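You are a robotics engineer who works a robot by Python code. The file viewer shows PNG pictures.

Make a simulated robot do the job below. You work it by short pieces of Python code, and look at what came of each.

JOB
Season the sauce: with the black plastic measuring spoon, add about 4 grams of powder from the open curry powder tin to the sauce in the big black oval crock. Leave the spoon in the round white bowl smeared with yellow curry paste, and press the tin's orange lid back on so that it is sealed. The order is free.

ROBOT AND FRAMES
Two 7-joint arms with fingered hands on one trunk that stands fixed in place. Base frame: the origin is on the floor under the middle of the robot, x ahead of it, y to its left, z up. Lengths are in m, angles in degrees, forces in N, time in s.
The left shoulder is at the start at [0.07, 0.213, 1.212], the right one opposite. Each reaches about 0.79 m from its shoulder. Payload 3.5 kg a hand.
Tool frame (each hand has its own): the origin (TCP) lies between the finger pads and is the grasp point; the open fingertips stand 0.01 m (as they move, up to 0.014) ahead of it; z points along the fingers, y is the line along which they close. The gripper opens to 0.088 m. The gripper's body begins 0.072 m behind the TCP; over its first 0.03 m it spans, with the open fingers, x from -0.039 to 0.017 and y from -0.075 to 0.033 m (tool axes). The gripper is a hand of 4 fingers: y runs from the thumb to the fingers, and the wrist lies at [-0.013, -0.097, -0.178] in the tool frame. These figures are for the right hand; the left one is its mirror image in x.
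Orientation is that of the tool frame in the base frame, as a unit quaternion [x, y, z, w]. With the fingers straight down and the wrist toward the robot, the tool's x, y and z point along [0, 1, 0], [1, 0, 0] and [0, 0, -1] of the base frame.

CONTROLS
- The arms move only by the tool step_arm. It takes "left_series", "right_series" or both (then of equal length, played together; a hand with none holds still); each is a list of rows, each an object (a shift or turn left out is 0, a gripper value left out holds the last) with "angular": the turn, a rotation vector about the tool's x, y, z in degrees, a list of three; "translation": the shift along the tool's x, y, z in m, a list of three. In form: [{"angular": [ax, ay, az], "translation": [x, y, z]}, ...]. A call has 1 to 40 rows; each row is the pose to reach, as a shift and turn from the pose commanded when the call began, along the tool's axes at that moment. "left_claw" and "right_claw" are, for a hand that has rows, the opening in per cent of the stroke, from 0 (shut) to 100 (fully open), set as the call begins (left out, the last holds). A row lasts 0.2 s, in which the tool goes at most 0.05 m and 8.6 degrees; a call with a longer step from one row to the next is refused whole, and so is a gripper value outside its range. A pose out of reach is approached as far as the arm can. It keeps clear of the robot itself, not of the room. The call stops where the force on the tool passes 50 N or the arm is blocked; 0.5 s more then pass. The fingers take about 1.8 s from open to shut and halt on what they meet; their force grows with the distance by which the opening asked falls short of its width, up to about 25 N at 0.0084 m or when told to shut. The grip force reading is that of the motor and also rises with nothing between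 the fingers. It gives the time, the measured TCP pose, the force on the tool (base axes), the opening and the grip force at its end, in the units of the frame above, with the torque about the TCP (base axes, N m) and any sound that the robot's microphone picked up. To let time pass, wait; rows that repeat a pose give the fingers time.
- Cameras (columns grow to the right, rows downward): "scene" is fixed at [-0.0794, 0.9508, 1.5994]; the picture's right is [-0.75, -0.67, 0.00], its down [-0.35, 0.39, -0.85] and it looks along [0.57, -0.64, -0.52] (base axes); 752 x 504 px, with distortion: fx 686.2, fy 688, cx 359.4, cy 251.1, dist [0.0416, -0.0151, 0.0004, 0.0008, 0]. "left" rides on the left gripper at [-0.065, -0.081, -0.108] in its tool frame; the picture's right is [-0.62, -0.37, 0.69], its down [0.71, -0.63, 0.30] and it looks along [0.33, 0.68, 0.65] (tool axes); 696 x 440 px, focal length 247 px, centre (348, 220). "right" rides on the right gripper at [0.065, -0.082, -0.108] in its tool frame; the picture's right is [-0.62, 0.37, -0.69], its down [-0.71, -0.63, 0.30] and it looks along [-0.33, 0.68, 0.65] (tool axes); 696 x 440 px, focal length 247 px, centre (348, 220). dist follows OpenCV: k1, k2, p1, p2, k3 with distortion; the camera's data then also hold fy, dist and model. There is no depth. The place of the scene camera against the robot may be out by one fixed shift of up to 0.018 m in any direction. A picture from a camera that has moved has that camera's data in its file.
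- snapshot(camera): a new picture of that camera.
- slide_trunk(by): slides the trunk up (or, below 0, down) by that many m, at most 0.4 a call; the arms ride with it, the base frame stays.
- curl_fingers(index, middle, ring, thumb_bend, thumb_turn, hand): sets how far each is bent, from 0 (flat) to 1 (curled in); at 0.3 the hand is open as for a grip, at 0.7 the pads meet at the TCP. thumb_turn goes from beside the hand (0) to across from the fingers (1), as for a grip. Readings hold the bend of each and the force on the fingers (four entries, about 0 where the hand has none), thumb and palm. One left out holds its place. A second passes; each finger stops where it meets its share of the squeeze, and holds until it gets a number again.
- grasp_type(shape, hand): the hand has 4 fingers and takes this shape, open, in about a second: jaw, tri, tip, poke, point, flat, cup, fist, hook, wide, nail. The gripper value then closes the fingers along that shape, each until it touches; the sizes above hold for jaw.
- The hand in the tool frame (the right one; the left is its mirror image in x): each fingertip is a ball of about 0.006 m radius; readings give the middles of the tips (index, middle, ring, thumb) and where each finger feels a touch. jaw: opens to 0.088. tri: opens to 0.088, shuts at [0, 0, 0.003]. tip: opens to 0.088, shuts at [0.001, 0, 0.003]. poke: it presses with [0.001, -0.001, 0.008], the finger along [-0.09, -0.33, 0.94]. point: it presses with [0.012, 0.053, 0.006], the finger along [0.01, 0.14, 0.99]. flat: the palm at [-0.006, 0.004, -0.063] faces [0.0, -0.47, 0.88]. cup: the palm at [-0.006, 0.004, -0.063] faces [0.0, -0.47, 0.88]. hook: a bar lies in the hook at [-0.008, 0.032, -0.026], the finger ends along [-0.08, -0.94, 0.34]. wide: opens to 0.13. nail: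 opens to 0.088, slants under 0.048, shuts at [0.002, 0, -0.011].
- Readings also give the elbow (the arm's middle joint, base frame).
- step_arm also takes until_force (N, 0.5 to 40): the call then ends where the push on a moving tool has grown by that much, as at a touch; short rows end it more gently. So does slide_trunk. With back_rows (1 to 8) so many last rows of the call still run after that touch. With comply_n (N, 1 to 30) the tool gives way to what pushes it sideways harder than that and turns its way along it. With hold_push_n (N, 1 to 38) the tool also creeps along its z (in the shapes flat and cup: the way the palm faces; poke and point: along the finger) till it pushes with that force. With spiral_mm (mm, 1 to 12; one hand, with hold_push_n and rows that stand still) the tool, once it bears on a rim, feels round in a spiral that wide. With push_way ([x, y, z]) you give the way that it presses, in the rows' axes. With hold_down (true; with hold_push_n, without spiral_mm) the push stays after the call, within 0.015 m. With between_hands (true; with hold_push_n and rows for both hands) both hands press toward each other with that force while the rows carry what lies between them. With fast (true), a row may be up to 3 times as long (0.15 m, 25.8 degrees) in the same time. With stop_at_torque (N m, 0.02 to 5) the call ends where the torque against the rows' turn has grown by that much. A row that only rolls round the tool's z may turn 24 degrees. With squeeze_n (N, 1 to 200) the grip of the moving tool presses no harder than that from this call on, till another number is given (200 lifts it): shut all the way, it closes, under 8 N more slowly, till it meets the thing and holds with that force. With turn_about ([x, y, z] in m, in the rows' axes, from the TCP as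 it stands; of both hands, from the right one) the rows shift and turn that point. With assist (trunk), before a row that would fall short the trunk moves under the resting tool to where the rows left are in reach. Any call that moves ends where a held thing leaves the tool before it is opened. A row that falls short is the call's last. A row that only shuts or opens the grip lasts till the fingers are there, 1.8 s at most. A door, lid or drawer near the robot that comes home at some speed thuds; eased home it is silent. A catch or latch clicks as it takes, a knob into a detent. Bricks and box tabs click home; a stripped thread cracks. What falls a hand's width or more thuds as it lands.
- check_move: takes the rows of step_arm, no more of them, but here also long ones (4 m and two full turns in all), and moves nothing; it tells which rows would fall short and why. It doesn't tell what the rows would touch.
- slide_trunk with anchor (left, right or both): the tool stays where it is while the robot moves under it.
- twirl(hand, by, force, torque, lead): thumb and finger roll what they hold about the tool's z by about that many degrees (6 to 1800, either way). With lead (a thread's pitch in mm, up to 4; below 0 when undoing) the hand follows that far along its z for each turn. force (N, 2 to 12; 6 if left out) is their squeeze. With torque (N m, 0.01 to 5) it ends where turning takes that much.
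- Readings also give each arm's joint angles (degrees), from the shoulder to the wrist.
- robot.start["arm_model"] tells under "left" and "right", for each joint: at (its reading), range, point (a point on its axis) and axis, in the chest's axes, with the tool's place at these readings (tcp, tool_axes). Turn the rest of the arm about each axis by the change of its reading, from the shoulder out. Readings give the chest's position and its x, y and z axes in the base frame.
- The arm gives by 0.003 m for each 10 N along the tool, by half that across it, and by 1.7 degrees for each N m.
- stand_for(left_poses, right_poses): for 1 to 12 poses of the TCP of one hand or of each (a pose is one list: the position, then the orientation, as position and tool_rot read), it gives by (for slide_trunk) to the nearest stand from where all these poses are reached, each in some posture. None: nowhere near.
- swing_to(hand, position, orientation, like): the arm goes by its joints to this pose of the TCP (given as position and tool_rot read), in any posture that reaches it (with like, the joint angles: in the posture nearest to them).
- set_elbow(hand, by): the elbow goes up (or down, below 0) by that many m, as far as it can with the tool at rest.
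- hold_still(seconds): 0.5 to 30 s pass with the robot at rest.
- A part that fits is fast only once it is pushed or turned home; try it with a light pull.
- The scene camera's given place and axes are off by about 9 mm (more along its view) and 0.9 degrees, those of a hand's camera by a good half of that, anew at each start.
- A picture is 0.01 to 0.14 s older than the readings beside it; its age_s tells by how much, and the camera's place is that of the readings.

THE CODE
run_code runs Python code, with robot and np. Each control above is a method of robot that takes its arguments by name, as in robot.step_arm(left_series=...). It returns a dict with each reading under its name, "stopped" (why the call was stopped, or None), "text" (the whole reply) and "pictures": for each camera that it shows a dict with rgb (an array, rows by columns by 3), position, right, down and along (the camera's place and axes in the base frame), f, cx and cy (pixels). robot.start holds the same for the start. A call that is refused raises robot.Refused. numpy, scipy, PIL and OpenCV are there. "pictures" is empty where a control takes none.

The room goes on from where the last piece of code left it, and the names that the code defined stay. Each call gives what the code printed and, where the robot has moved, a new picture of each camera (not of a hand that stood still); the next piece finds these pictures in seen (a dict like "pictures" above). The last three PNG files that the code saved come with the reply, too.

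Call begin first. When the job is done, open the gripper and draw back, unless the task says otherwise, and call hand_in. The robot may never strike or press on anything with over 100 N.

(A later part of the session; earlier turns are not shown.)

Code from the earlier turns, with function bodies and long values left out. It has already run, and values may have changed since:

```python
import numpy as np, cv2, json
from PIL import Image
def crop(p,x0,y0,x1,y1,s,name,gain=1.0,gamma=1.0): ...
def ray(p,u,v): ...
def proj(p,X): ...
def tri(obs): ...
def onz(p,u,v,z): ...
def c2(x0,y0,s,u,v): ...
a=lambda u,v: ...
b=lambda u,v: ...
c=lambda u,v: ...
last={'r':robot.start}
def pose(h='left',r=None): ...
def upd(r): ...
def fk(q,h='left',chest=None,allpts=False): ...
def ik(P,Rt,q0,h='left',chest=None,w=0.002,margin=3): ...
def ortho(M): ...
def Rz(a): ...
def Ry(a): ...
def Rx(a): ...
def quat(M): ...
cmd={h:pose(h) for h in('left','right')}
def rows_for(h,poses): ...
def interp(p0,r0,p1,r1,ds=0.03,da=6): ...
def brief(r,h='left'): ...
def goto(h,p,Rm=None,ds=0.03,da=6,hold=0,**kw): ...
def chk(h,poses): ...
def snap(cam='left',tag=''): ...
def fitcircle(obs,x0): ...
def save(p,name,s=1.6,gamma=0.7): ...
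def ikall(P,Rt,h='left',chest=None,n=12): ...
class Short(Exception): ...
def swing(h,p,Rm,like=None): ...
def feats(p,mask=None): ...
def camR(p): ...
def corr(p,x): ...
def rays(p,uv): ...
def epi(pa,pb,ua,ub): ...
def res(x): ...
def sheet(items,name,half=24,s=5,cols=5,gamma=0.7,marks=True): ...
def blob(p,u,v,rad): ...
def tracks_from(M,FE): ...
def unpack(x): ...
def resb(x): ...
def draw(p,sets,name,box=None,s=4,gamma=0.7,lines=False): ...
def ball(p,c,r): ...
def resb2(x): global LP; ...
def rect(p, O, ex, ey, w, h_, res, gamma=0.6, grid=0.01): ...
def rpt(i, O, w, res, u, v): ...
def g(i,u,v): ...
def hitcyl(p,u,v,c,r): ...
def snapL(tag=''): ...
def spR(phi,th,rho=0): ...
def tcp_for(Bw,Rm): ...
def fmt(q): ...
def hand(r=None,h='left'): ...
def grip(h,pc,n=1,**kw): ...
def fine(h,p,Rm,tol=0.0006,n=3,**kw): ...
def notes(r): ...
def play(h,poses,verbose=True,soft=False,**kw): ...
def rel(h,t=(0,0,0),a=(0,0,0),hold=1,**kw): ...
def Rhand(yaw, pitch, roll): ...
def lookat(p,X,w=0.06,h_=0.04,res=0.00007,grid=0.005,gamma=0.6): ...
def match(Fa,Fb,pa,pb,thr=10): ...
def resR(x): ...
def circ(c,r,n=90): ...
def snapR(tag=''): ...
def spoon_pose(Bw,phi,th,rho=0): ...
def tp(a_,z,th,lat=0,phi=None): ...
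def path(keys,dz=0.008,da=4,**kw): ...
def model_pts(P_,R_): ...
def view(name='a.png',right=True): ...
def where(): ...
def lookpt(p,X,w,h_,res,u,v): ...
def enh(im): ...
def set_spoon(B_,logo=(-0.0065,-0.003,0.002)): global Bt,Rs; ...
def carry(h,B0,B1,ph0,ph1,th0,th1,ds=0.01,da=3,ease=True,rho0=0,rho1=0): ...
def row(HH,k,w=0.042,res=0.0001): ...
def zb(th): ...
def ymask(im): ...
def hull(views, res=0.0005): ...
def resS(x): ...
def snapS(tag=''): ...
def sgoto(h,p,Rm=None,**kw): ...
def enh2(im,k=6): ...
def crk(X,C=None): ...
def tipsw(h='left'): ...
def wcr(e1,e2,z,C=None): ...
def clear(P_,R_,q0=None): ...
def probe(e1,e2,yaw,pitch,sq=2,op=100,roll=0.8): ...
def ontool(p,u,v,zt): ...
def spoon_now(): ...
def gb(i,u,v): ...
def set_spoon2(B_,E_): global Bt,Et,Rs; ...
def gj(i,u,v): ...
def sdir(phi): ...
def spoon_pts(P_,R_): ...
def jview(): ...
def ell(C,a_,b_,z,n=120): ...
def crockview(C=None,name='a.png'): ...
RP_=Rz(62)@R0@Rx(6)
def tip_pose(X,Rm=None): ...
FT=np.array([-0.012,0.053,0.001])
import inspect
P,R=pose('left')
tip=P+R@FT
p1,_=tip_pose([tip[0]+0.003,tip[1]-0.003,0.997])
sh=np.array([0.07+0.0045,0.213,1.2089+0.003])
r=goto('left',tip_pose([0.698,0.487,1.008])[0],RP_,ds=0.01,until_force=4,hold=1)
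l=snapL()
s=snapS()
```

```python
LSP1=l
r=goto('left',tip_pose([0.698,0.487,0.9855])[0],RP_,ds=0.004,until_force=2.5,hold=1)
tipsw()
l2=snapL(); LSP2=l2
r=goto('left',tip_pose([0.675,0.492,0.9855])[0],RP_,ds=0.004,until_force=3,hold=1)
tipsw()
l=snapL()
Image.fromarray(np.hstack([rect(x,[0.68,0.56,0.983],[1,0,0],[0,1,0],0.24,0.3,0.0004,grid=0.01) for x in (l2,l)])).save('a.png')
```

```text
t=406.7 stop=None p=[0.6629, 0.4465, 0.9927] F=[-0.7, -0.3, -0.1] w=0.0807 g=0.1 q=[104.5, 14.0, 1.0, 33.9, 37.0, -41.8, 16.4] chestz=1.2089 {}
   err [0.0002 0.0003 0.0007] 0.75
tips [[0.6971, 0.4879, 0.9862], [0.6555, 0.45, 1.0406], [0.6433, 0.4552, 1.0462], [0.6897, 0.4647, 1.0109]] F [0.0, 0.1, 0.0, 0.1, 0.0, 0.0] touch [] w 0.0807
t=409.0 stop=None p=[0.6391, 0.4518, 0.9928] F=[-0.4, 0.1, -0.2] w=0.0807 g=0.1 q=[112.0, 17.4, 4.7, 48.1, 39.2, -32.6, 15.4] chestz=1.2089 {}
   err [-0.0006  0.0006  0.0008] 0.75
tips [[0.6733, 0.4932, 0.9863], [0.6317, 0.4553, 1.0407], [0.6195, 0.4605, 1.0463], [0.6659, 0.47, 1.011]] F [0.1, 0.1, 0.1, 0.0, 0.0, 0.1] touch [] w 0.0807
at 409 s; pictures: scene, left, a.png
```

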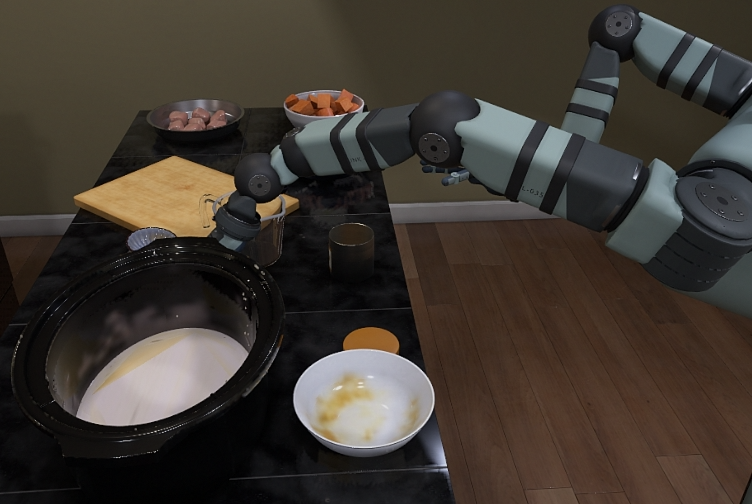

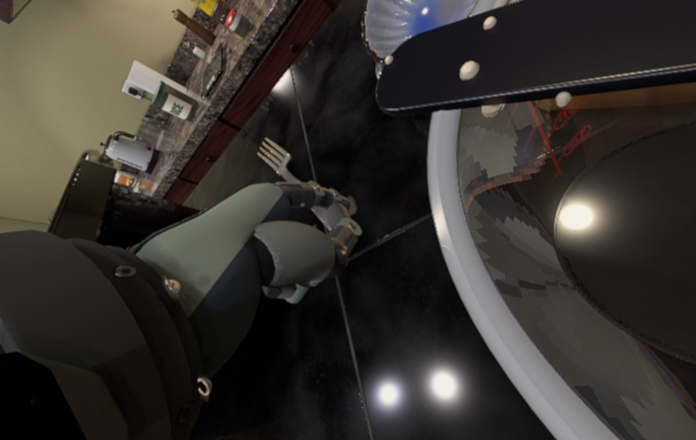

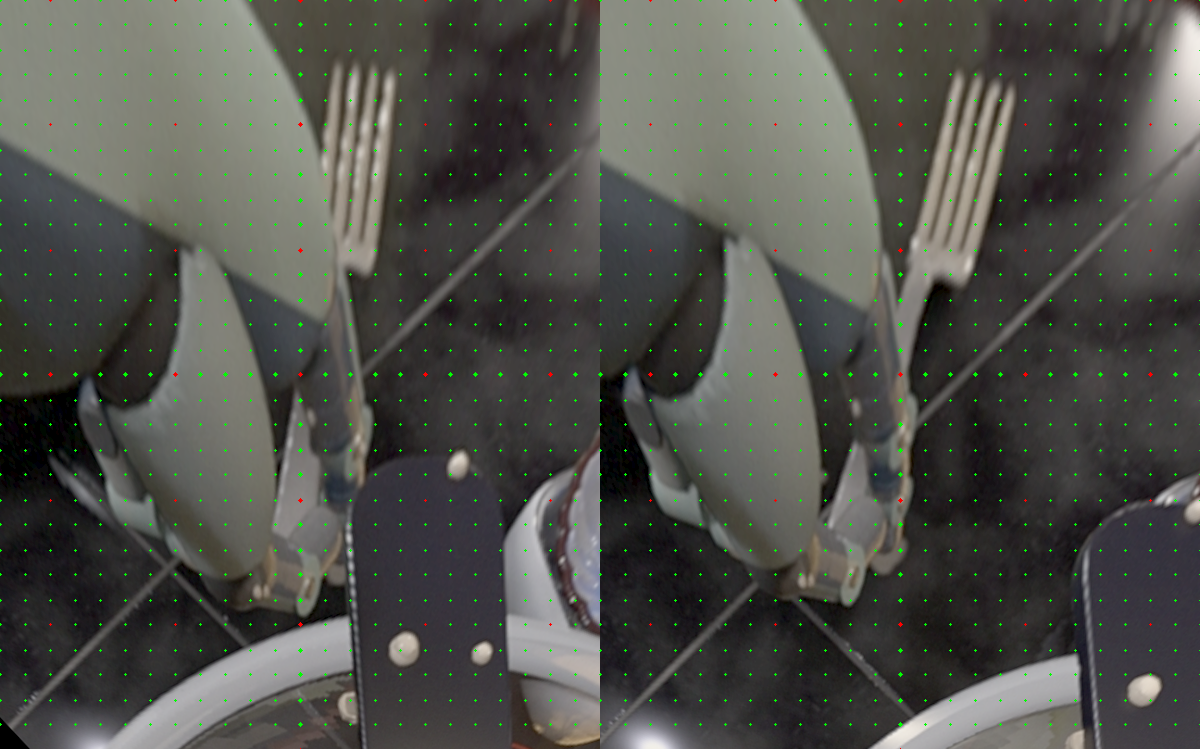

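```python
r=goto('left',tip_pose([0.655,0.501,0.985])[0],RP_,ds=0.004,until_force=3)
r=goto('left',tip_pose([0.634,0.514,0.985])[0],RP_,ds=0.004,until_force=3,hold=1)
tipsw()
l=snapL()
Image.fromarray(rect(l,[0.68,0.56,0.983],[1,0,0],[0,1,0],0.3,0.3,0.0004,grid=0.01)).save('a.png')
```

```text
t=410.6 stop=None p=[0.6174, 0.4596, 0.9923] F=[0.4, 0.4, 0.1] w=0.0807 g=0.0 q=[117.2, 20.5, 5.5, 57.6, 39.5, -26.9, 15.4] chestz=1.2089 {}
   err [-0.0023 -0.0006  0.0008] 0.79
t=412.6 stop=None p=[0.599, 0.4737, 0.9918] F=[-0.5, -0.2, 0.6] w=0.0807 g=0.0 q=[121.1, 23.7, 5.0, 64.4, 39.2, -22.8, 14.9] chestz=1.2089 {}
   err [0.0003 0.0005 0.0003] 0.75
tips [[0.6332, 0.5151, 0.9853], [0.5916, 0.4772, 1.0397], [0.5794, 0.4824, 1.0453], [0.6258, 0.4919, 1.01]] F [0.1, 0.1, 0.0, 0.0, 0.0, 0.0] touch [] w 0.0807
at 413 s; pictures: scene, left, a.png
```

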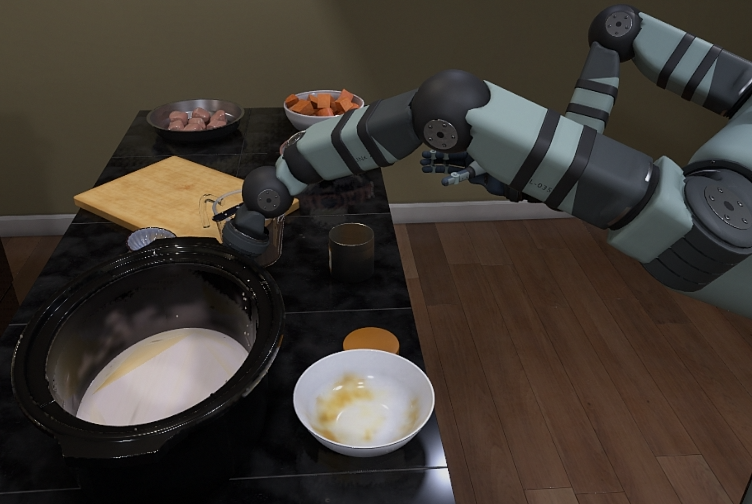

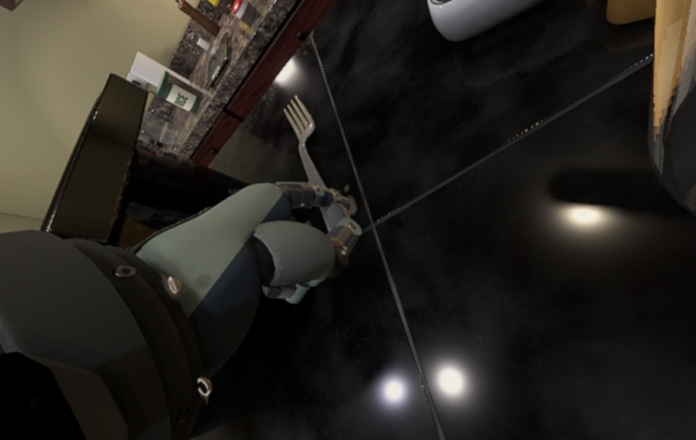

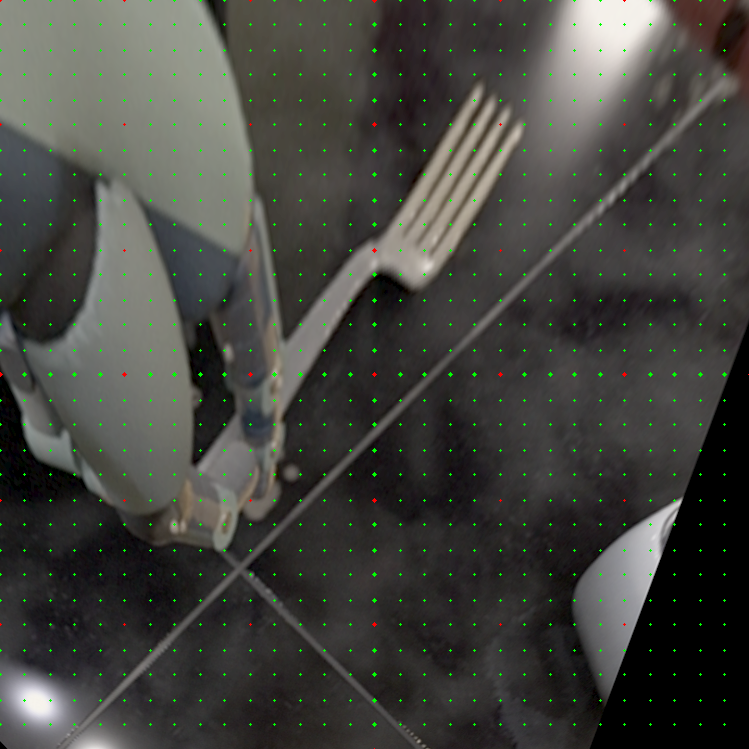

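```python
r=goto('left',tip_pose([0.645,0.495,0.988])[0],RP_,ds=0.006,until_force=3)
r=goto('left',tip_pose([0.655,0.47,1.03])[0],RP_,ds=0.01,until_force=4,hold=1)
l=snapL(); LSP3=l
Image.fromarray(rect(l,[0.68,0.56,0.983],[1,0,0],[0,1,0],0.3,0.3,0.0004,grid=0.01)).save('a.png')
Image.fromarray(np.hstack([rect(x,[0.70,0.33,1.081],[1,0,0],[0,1,0],0.12,0.2,0.0002,grid=0.01) for x in (LSP1,LSP3)])).save('b.png')
```

```text
t=413.9 stop=None p=[0.6094, 0.4552, 0.9971] F=[-0.8, -0.7, 0.1] w=0.0807 g=0.1 q=[119.8, 21.0, 5.9, 62.2, 40.3, -24.7, 16.1] chestz=1.2089 {}
   err [-0.0003  0.001   0.0026] 0.66
t=416.3 stop=None p=[0.6189, 0.4293, 1.0364] F=[0.3, 0.7, 0.6] w=0.0807 g=0.0 q=[123.1, 16.9, 6.0, 60.8, 43.5, -30.0, 15.8] chestz=1.2089 {}
   err [-0.0008  0.0001 -0.0001] 0.84
at 416 s; pictures: scene, left, a.png, b.png
```

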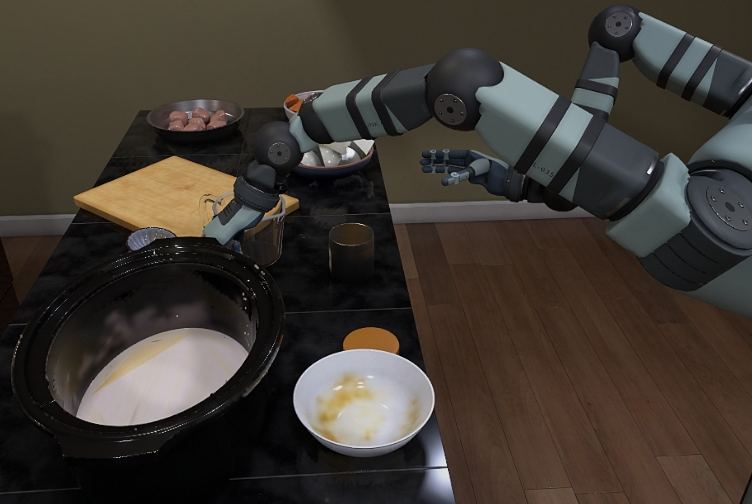

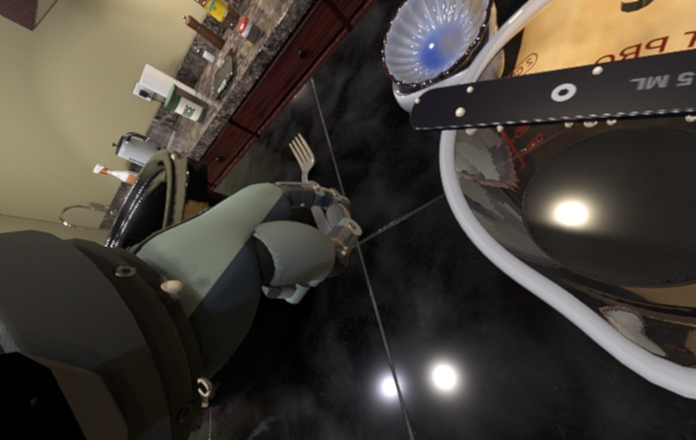

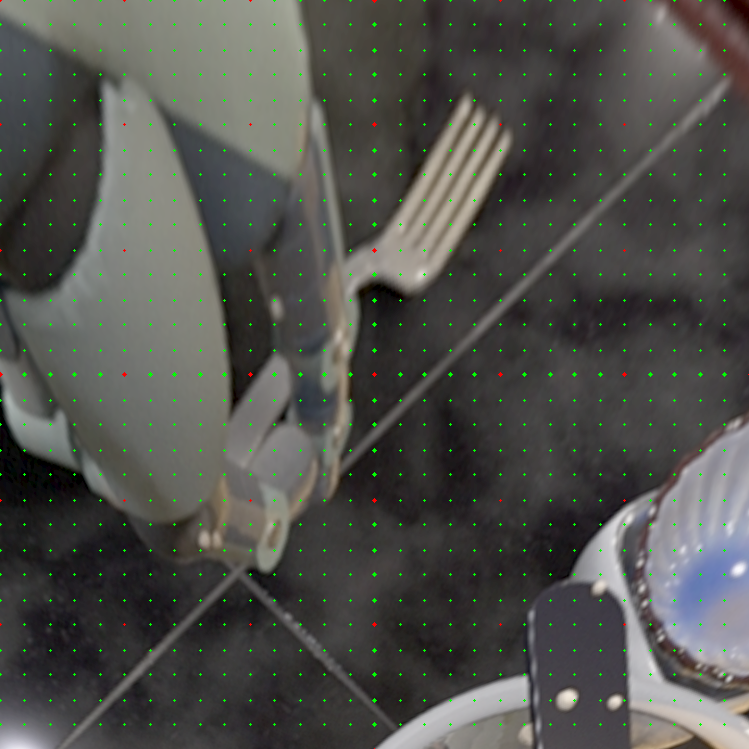

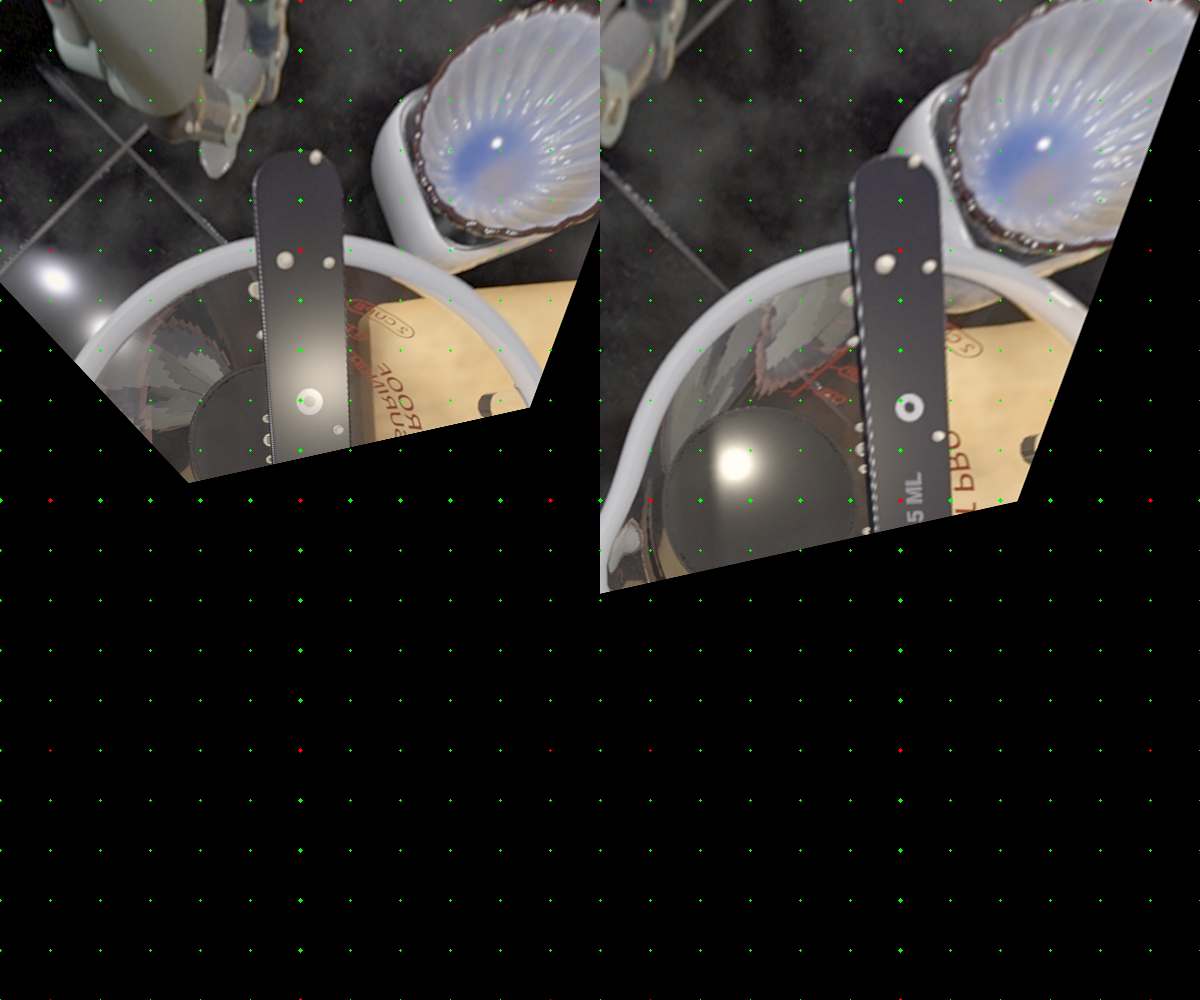

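```python
r=goto('left',[0.619,0.425,1.16],RP_,ds=0.02,until_force=5)
r=upd(robot.grasp_type(shape='tri',hand='left'))
Rg=spR(-87,0)
r=goto('left',[0.69,0.36,1.15],Rg,ds=0.02,da=5,hold=1)
grip('left',33,n=2,squeeze_n=5)
l=snapL(); LSP4=l
Image.fromarray(rect(l,[0.70,0.32,1.081],[1,0,0],[0,1,0],0.14,0.2,0.0002,grid=0.01)).save('a.png')
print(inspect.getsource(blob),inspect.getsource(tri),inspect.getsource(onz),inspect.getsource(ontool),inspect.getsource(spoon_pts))
```

```text
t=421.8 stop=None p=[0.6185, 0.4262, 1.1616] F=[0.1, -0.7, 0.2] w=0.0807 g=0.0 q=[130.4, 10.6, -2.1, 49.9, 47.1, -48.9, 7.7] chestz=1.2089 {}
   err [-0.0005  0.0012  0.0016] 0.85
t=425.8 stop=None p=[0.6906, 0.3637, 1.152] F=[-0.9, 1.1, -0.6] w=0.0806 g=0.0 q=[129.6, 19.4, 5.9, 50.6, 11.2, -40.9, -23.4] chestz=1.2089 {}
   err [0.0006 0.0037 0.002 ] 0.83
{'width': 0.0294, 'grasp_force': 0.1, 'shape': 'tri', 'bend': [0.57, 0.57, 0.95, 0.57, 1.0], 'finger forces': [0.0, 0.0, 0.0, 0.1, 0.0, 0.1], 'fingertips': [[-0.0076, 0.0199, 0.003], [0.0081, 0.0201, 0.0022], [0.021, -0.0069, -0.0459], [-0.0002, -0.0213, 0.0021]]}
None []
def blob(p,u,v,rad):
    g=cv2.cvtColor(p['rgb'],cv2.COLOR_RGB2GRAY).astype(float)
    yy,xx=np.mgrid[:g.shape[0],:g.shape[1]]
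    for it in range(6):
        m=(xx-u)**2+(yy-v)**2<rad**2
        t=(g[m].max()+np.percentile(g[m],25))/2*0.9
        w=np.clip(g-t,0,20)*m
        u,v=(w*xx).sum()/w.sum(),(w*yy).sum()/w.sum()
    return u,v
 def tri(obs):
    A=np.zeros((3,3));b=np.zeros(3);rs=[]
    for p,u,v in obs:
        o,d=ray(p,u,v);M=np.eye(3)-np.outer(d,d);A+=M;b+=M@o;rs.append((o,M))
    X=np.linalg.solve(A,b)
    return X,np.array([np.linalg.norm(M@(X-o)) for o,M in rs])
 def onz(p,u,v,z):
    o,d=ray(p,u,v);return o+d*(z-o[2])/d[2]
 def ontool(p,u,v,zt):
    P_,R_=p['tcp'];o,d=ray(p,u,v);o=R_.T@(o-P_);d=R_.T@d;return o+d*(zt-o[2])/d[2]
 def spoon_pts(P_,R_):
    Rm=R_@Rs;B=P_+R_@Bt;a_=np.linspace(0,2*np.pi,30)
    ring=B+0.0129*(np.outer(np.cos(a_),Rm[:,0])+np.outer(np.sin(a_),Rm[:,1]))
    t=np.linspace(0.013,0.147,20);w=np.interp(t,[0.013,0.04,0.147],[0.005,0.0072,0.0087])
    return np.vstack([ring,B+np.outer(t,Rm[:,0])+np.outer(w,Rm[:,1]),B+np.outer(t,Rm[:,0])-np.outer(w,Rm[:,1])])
at 428 s; pictures: scene, left, a.png
```

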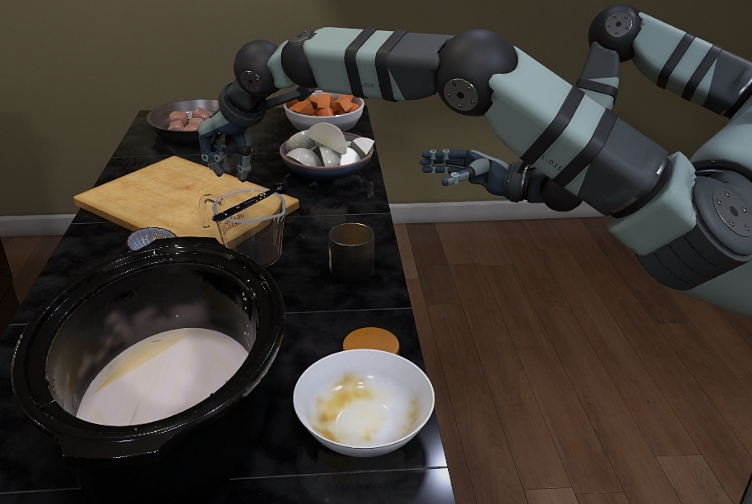

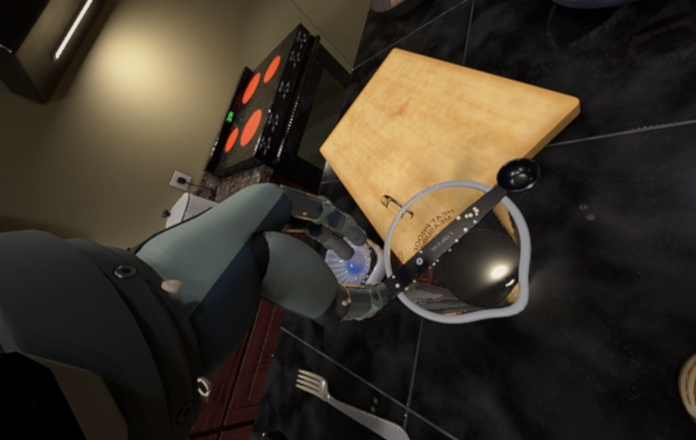

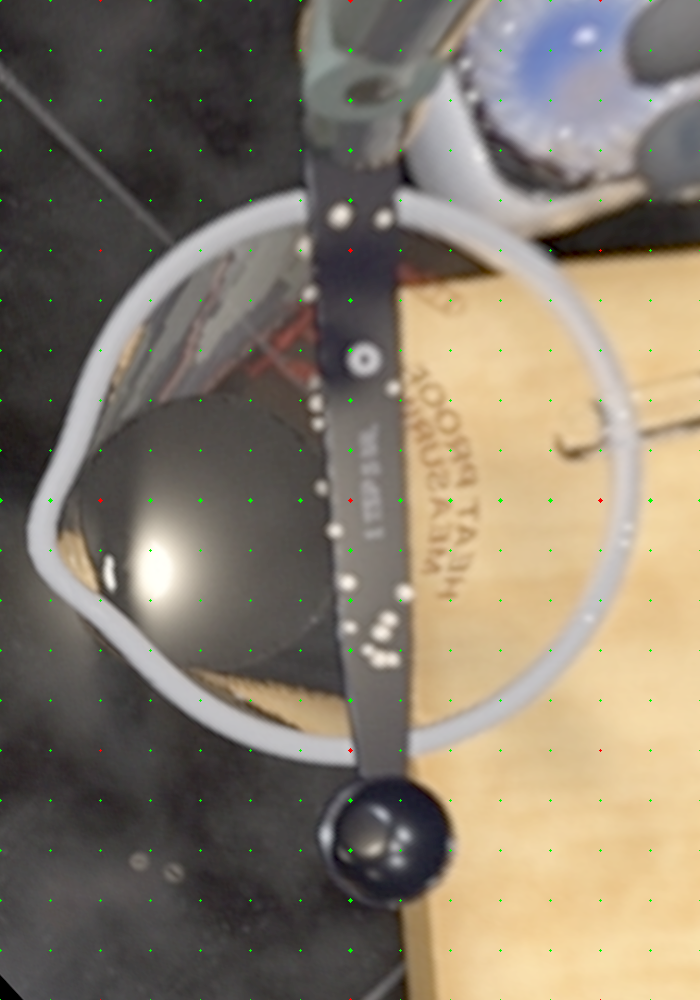

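```python
obs=[]
for p_ in (LSP1,LSP3,LSP4):
    u,v=proj(p_,np.array([0.7022,0.3488,1.081]))[0]
    d=np.linalg.norm(p_['position']-[0.7022,0.3488,1.081])
    u,v=blob(p_,u,v,247*0.0045/d*1.3) if p_ is not LSP1 else (596,235)
    obs.append((p_,u,v)); print(u,v)
X,res=tri(obs); print(X,res); print(tri(obs[1:]), tri(obs[::2]))
Rg=spR(-87.4,0)
G=np.array([0.7022,0.352,1.082])
r=goto('left',G+[0,0,0.02],Rg,ds=0.01,until_force=3,hold=1)
fine('left',G+[0,0,0.02],Rg)
l=snapL(); LSP5=l
u,v=proj(l,X)[0]; u,v=blob(l,u,v,8); obs.append((l,u,v)); print(tri(obs))
Image.fromarray(rect(l,[0.70,0.32,1.081],[1,0,0],[0,1,0],0.14,0.2,0.0002,grid=0.01)).save('a.png')
```

```text
596 235
563.2102838460395 91.97451330063902
419.06617495002405 260.8424209002551
[0.7027 0.349  1.0798] [0.0009 0.0002 0.0008]
(array([0.7051, 0.3495, 1.0762]), array([0.0001, 0.0001])) (array([0.7026, 0.349 , 1.08  ]), array([0.0009, 0.0009]))
t=430.1 stop=None p=[0.7025, 0.3541, 1.1023] F=[0.2, -0.4, -1.0] w=0.0297 g=0.0 q=[123.9, 19.3, 7.4, 50.2, 9.5, -36.3, -22.6] chestz=1.2089 {}
   err [0.0003 0.0021 0.0003] 0.96
fine err [-0.0011  0.0004 -0.0005] [0.24 0.09 0.01] [124.4, 19.0, 7.1, 51.3, 9.5, -35.5, -22.9]
(array([0.7027, 0.349 , 1.0797]), array([0.0009, 0.0002, 0.0008, 0.    ]))
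at 432 s; pictures: scene, left, a.png
```

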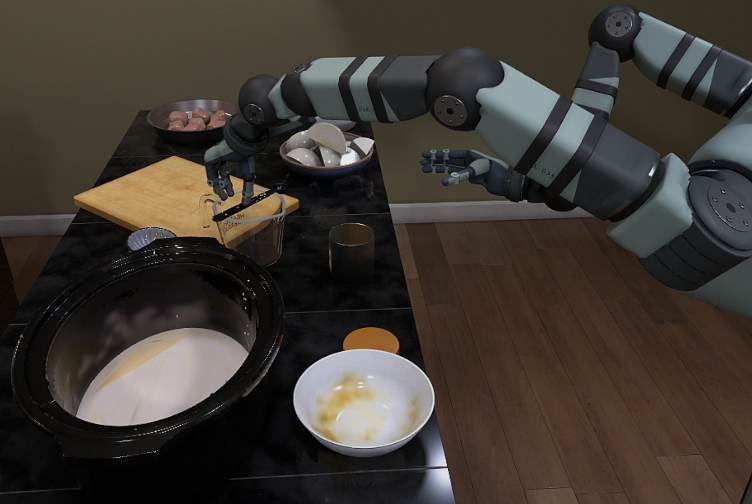

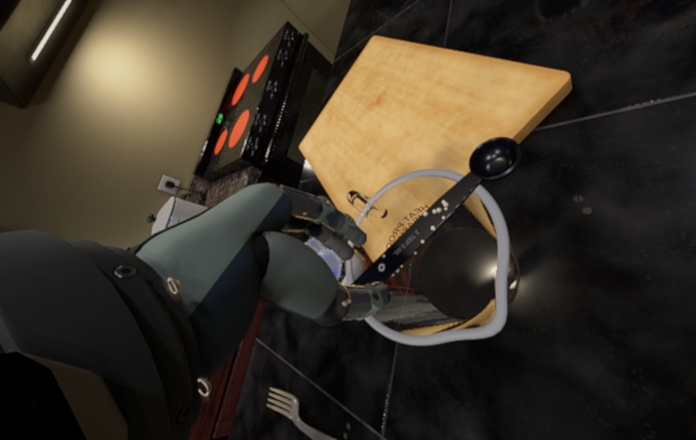

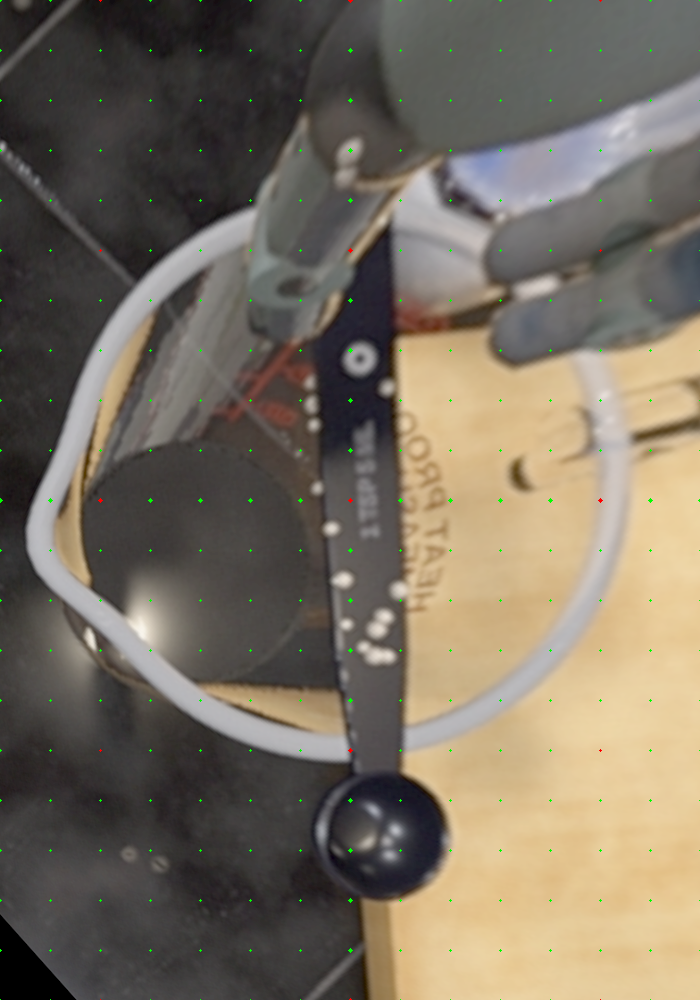

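```python
grip('left',29,n=2)
G=np.array([0.7028,0.3515,1.0795])
r=goto('left',G,Rg,ds=0.004,until_force=2,hold=1)
fine('left',G,Rg,until_force=2)
tipsw()
l=snapL(); LSP6=l
u,v=proj(l,X)[0]; u,v=blob(l,u,v,9); obs.append((l,u,v)); print(tri(obs)); print(ontool(l,u,v,0.0))
crop(l,290,150,560,340,4,'a.png',gamma=0.55)
```

```text
{'width': 0.0269, 'grasp_force': 0.0, 'shape': 'tri', 'bend': [0.59, 0.59, 0.95, 0.58, 1.0], 'finger forces': [0.0, 0.0, 0.1, 0.0, 0.1, 0.0], 'fingertips': [[-0.0066, 0.0179, 0.0026], [0.0061, 0.0175, 0.0027], [0.0219, -0.0058, -0.047], [0.0003, -0.0175, 0.0021]]}
None []
t=435.1 stop=None p=[0.7024, 0.3514, 1.0785] F=[0.7, 0.5, 0.2] w=0.0265 g=0.0 q=[122.7, 19.5, 7.4, 52.8, 8.8, -32.5, -22.8] chestz=1.2089 {}
   err [-0.0004 -0.0001 -0.001 ] 0.26
fine err [ 0.      0.     -0.0001] [-0.16 -0.17 -0.48] [122.9, 19.5, 7.5, 53.2, 8.9, -31.6, -22.4]
tips [[0.7219, 0.3457, 1.0755], [0.72, 0.3585, 1.0767], [0.6953, 0.3729, 1.1259], [0.6833, 0.3507, 1.0771]] F [0.1, 0.0, 0.1, 0.0, 0.0, 0.1] touch [] w 0.0265
(array([0.7028, 0.3489, 1.0796]), array([0.001 , 0.0002, 0.0008, 0.0001, 0.0002]))
[-0.0026  0.0001  0.    ]
at 437 s; pictures: scene, left, a.png
```

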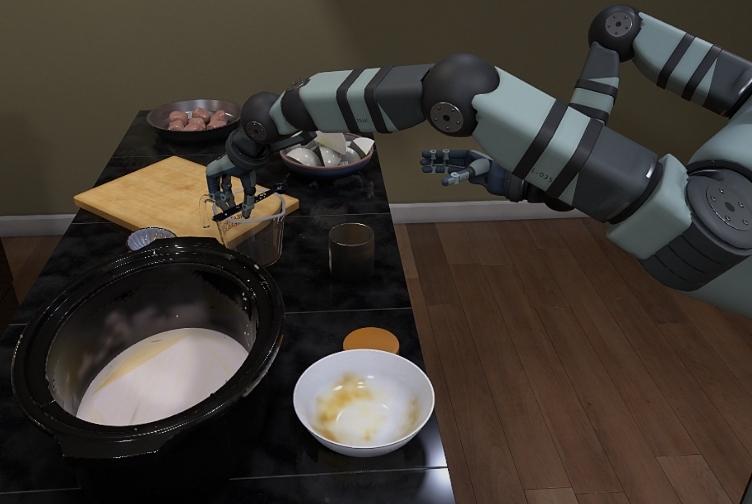

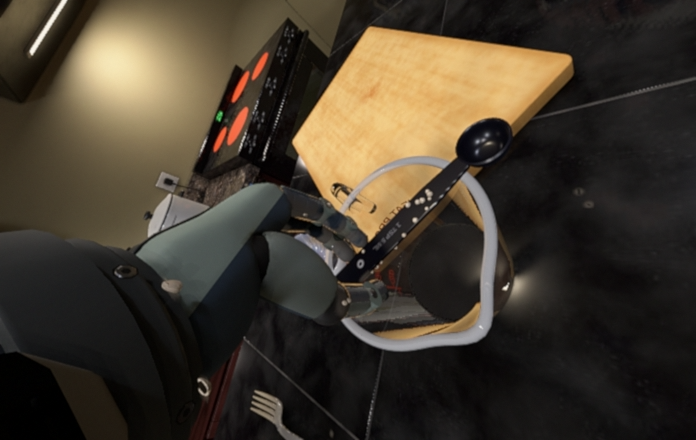

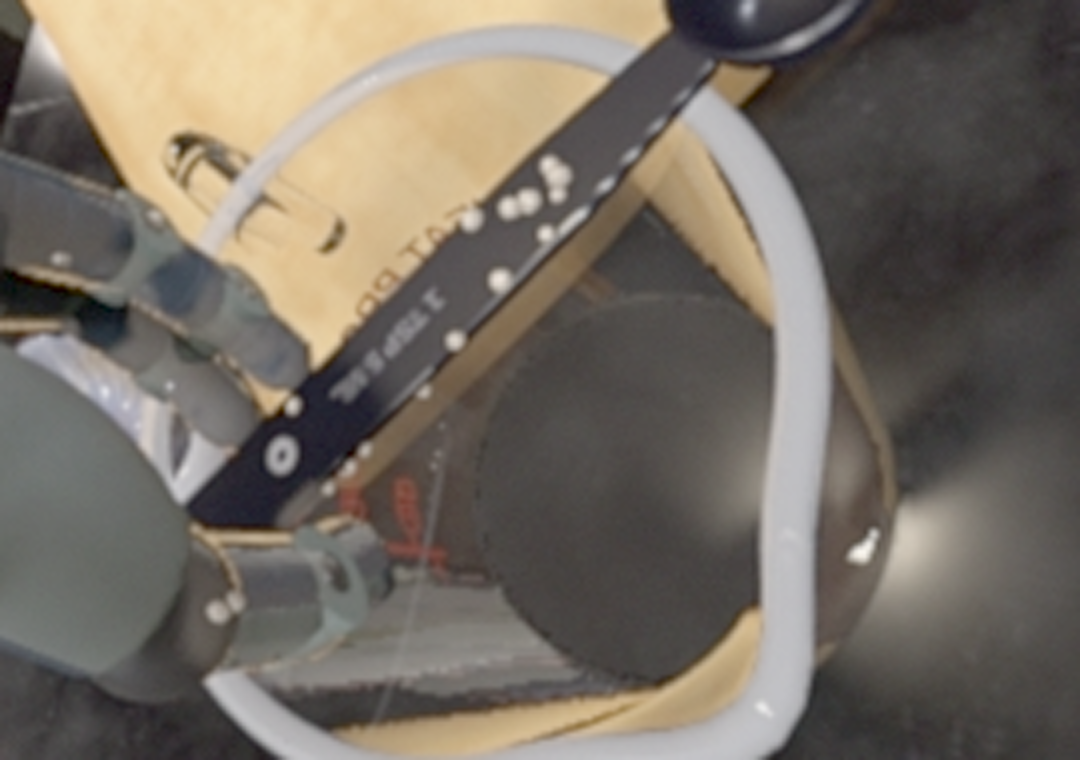

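```python
goto('left',G+[0,0,0.0005],Rg,hold=0)
grip('left',0,n=1,squeeze_n=5)
def logo_now(l,guess=(-0.0026,0,0.0005),zt=0.0005):
    P_,R_=l['tcp'];u,v=proj(l,P_+R_@np.array(guess))[0];u,v=blob(l,u,v,9);return u,v,ontool(l,u,v,zt)
ims=[]
for i in range(3):
    r=upd(robot.hold_still(seconds=0.5)); hand()
    l=snapL(); print(logo_now(l)); ims.append(draw(l,[],None,(320,100,530,320),2.4,gamma=0.55))
Image.fromarray(np.hstack(ims)).save('a.png')
```

```text
t=437.3 stop=None p=[0.7038, 0.3513, 1.0791] F=[-0.5, 0.6, 0.2] w=0.0265 g=0.1 q=[122.9, 19.5, 7.5, 53.0, 8.9, -31.7, -22.3] chestz=1.2089 {}
   err [ 0.001  -0.0002 -0.0009] 0.53
{'width': 0.005, 'grasp_force': 4.5, 'shape': 'tri', 'bend': [0.7, 0.7, 0.96, 0.66, 1.0], 'finger forces': [0.0, 0.0, 0.0, 0.0, 0.2, 0.0], 'fingertips': [[-0.0068, 0.0049, 0.0021], [0.0073, 0.0058, 0.0034], [0.0208, -0.0064, -0.048], [0.0001, -0.007, 0.0027]]}
None []
{'width': 0.0, 'grasp_force': 2.8, 'shape': 'tri', 'bend': [0.7, 0.71, 0.95, 0.7, 1.0], 'finger forces': [0.5, 0.1, 0.0, 0.1, 0.8, 0.0], 'fingertips': [[-0.0075, 0.0029, 0.0036], [0.0071, 0.0035, 0.0032], [0.0208, -0.0067, -0.0469], [0.0004, -0.0063, 0.0033]], 'touch': [[-0.0072, -0.0006, -0.0011], None, None, [-0.0018, -0.0017, -0.002]]}
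(np.float64(364.798024691358), np.float64(265.5624691358025), array([-0.0034, -0.0037,  0.0005]))
{'width': 0.0, 'grasp_force': 5.2, 'shape': 'tri', 'bend': [0.7, 0.71, 0.97, 0.71, 1.0], 'finger forces': [2.0, 0.1, 0.1, 0.0, 3.8, 0.0], 'fingertips': [[-0.0086, 0.002, 0.0024], [0.0067, 0.0029, 0.0028], [0.0207, -0.0057, -0.0483], [0.0, -0.0042, 0.003]], 'touch': [[-0.0067, 0.0, 0.0002], None, None, [-0.0001, -0.0018, -0.0019]]}
(np.float64(353.061224489796), np.float64(263.6848979591837), array([0.0037, 0.004 , 0.0005]))
{'width': 0.0, 'grasp_force': 5.0, 'shape': 'tri', 'bend': [0.71, 0.71, 1.0, 0.71, 1.0], 'finger forces': [1.9, 0.0, 0.2, 0.0, 0.0, 0.0], 'fingertips': [[-0.0064, 0.0009, 0.0028], [0.0067, 0.0029, 0.0028], [0.0214, -0.0053, -0.0518], [0.0, -0.0042, 0.003]], 'touch': [[-0.0063, -0.0005, -0.0015], None, None, None]}
(np.float64(359.96047126183663), np.float64(265.44610218013656), array([-0.0004, -0.001 ,  0.0005]))
at 440 s; pictures: scene, left, a.png
```

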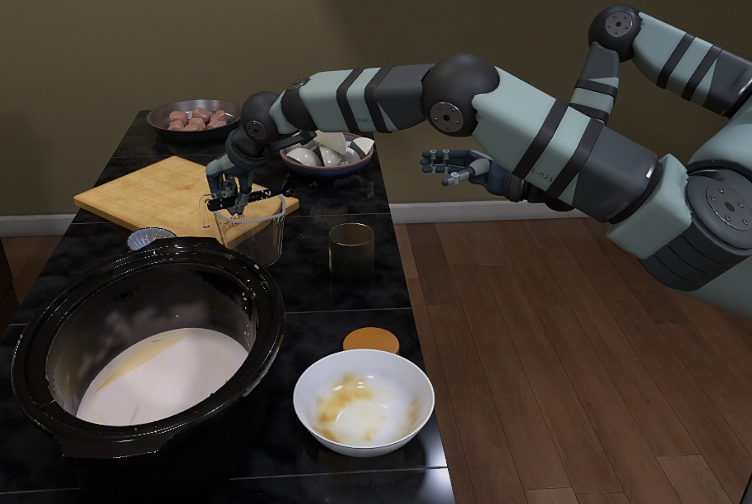

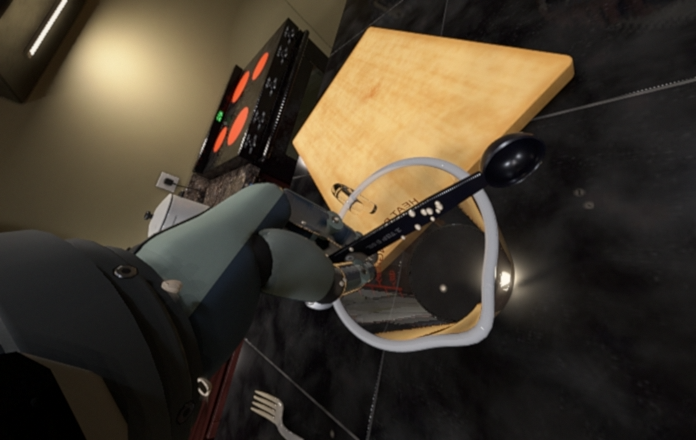

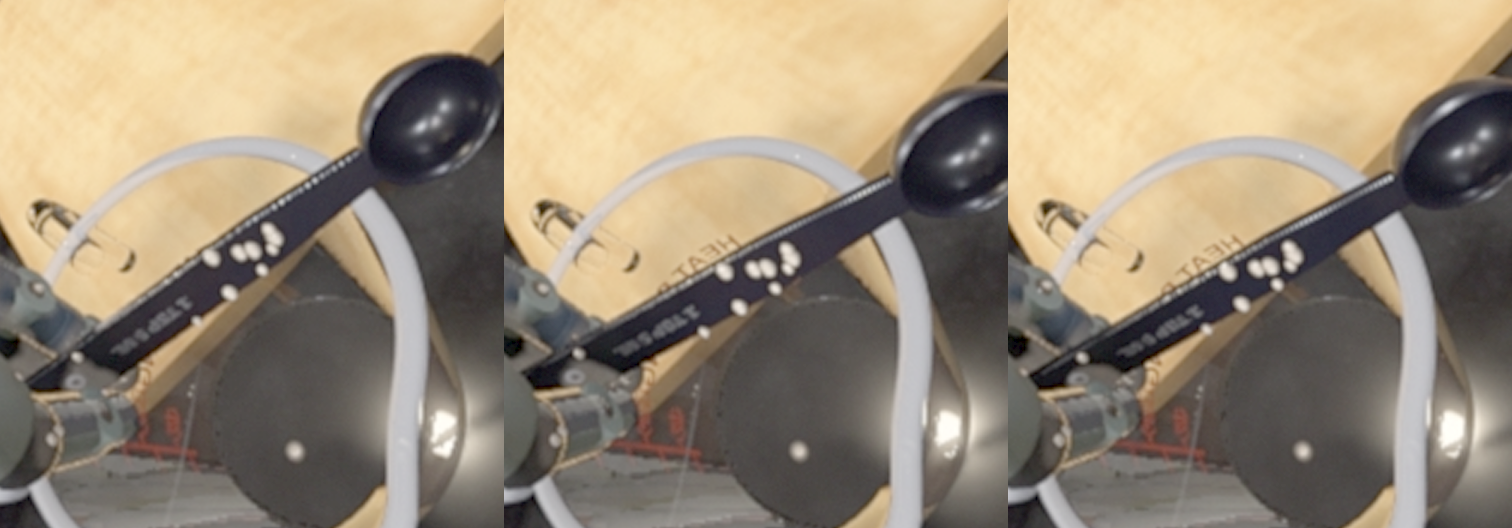

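```python
l=snapL(); rr=snapR(); s=snapS()
hand()
Xc=[0.703,0.31,1.085]
Image.fromarray(np.vstack([lookat(p_,Xc,w=0.2,h_=0.08,res=0.00017,grid=0.01) for p_ in (rr,s)])).save('a.png')
crop(l,290,110,570,340,4,'b.png',gamma=0.55)
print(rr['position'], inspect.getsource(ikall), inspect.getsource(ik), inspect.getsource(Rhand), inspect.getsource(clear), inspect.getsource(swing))
print([ (j['range']) for j in robot.start['arm_model']['left']['joints']] if 'joints' in robot.start['arm_model']['left'] else robot.start['arm_model']['left'])
```

```text
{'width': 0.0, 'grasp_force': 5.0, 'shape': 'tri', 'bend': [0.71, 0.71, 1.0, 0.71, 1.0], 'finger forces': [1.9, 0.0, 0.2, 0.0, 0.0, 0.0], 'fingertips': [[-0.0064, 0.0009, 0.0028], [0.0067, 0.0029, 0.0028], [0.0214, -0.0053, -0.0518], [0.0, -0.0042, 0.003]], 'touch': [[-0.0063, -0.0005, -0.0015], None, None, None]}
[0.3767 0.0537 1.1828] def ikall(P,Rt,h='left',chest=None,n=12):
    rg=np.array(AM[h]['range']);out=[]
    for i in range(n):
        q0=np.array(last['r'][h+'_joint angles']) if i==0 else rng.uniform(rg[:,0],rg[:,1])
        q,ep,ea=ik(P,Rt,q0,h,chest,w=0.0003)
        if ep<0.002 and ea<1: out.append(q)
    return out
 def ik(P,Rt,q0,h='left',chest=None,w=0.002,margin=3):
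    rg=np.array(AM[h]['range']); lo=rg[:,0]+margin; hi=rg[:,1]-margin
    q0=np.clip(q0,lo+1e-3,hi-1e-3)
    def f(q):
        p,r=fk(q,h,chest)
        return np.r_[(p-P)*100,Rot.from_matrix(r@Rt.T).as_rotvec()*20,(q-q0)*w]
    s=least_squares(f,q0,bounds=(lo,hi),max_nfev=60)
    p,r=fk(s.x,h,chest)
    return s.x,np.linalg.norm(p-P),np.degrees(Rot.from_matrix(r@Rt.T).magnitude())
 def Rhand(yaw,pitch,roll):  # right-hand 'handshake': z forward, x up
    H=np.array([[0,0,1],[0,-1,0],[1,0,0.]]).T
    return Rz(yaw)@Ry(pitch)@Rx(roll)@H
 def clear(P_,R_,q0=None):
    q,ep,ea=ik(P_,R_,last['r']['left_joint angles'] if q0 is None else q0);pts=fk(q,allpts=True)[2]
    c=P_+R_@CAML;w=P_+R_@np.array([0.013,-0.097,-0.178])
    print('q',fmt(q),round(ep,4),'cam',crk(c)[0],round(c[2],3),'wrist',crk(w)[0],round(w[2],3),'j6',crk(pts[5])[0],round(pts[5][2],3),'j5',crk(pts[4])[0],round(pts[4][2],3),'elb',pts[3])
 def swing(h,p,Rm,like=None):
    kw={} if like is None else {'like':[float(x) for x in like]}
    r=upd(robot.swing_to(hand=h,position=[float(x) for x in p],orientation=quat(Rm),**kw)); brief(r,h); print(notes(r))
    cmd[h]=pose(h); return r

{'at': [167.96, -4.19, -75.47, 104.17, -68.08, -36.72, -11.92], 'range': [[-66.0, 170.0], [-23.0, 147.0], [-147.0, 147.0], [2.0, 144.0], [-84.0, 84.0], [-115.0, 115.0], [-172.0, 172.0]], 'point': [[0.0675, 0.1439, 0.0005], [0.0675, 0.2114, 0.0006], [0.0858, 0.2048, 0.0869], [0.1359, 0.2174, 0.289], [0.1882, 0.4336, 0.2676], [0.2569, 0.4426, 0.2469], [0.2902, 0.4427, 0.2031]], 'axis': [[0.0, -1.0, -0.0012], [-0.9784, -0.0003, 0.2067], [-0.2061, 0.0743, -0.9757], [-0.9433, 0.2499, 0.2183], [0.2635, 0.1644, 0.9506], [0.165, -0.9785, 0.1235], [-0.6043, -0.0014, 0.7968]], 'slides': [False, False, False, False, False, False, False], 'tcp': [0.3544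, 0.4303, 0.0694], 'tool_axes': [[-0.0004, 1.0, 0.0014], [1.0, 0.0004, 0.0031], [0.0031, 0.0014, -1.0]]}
at 440 s; pictures: a.png, b.png
```

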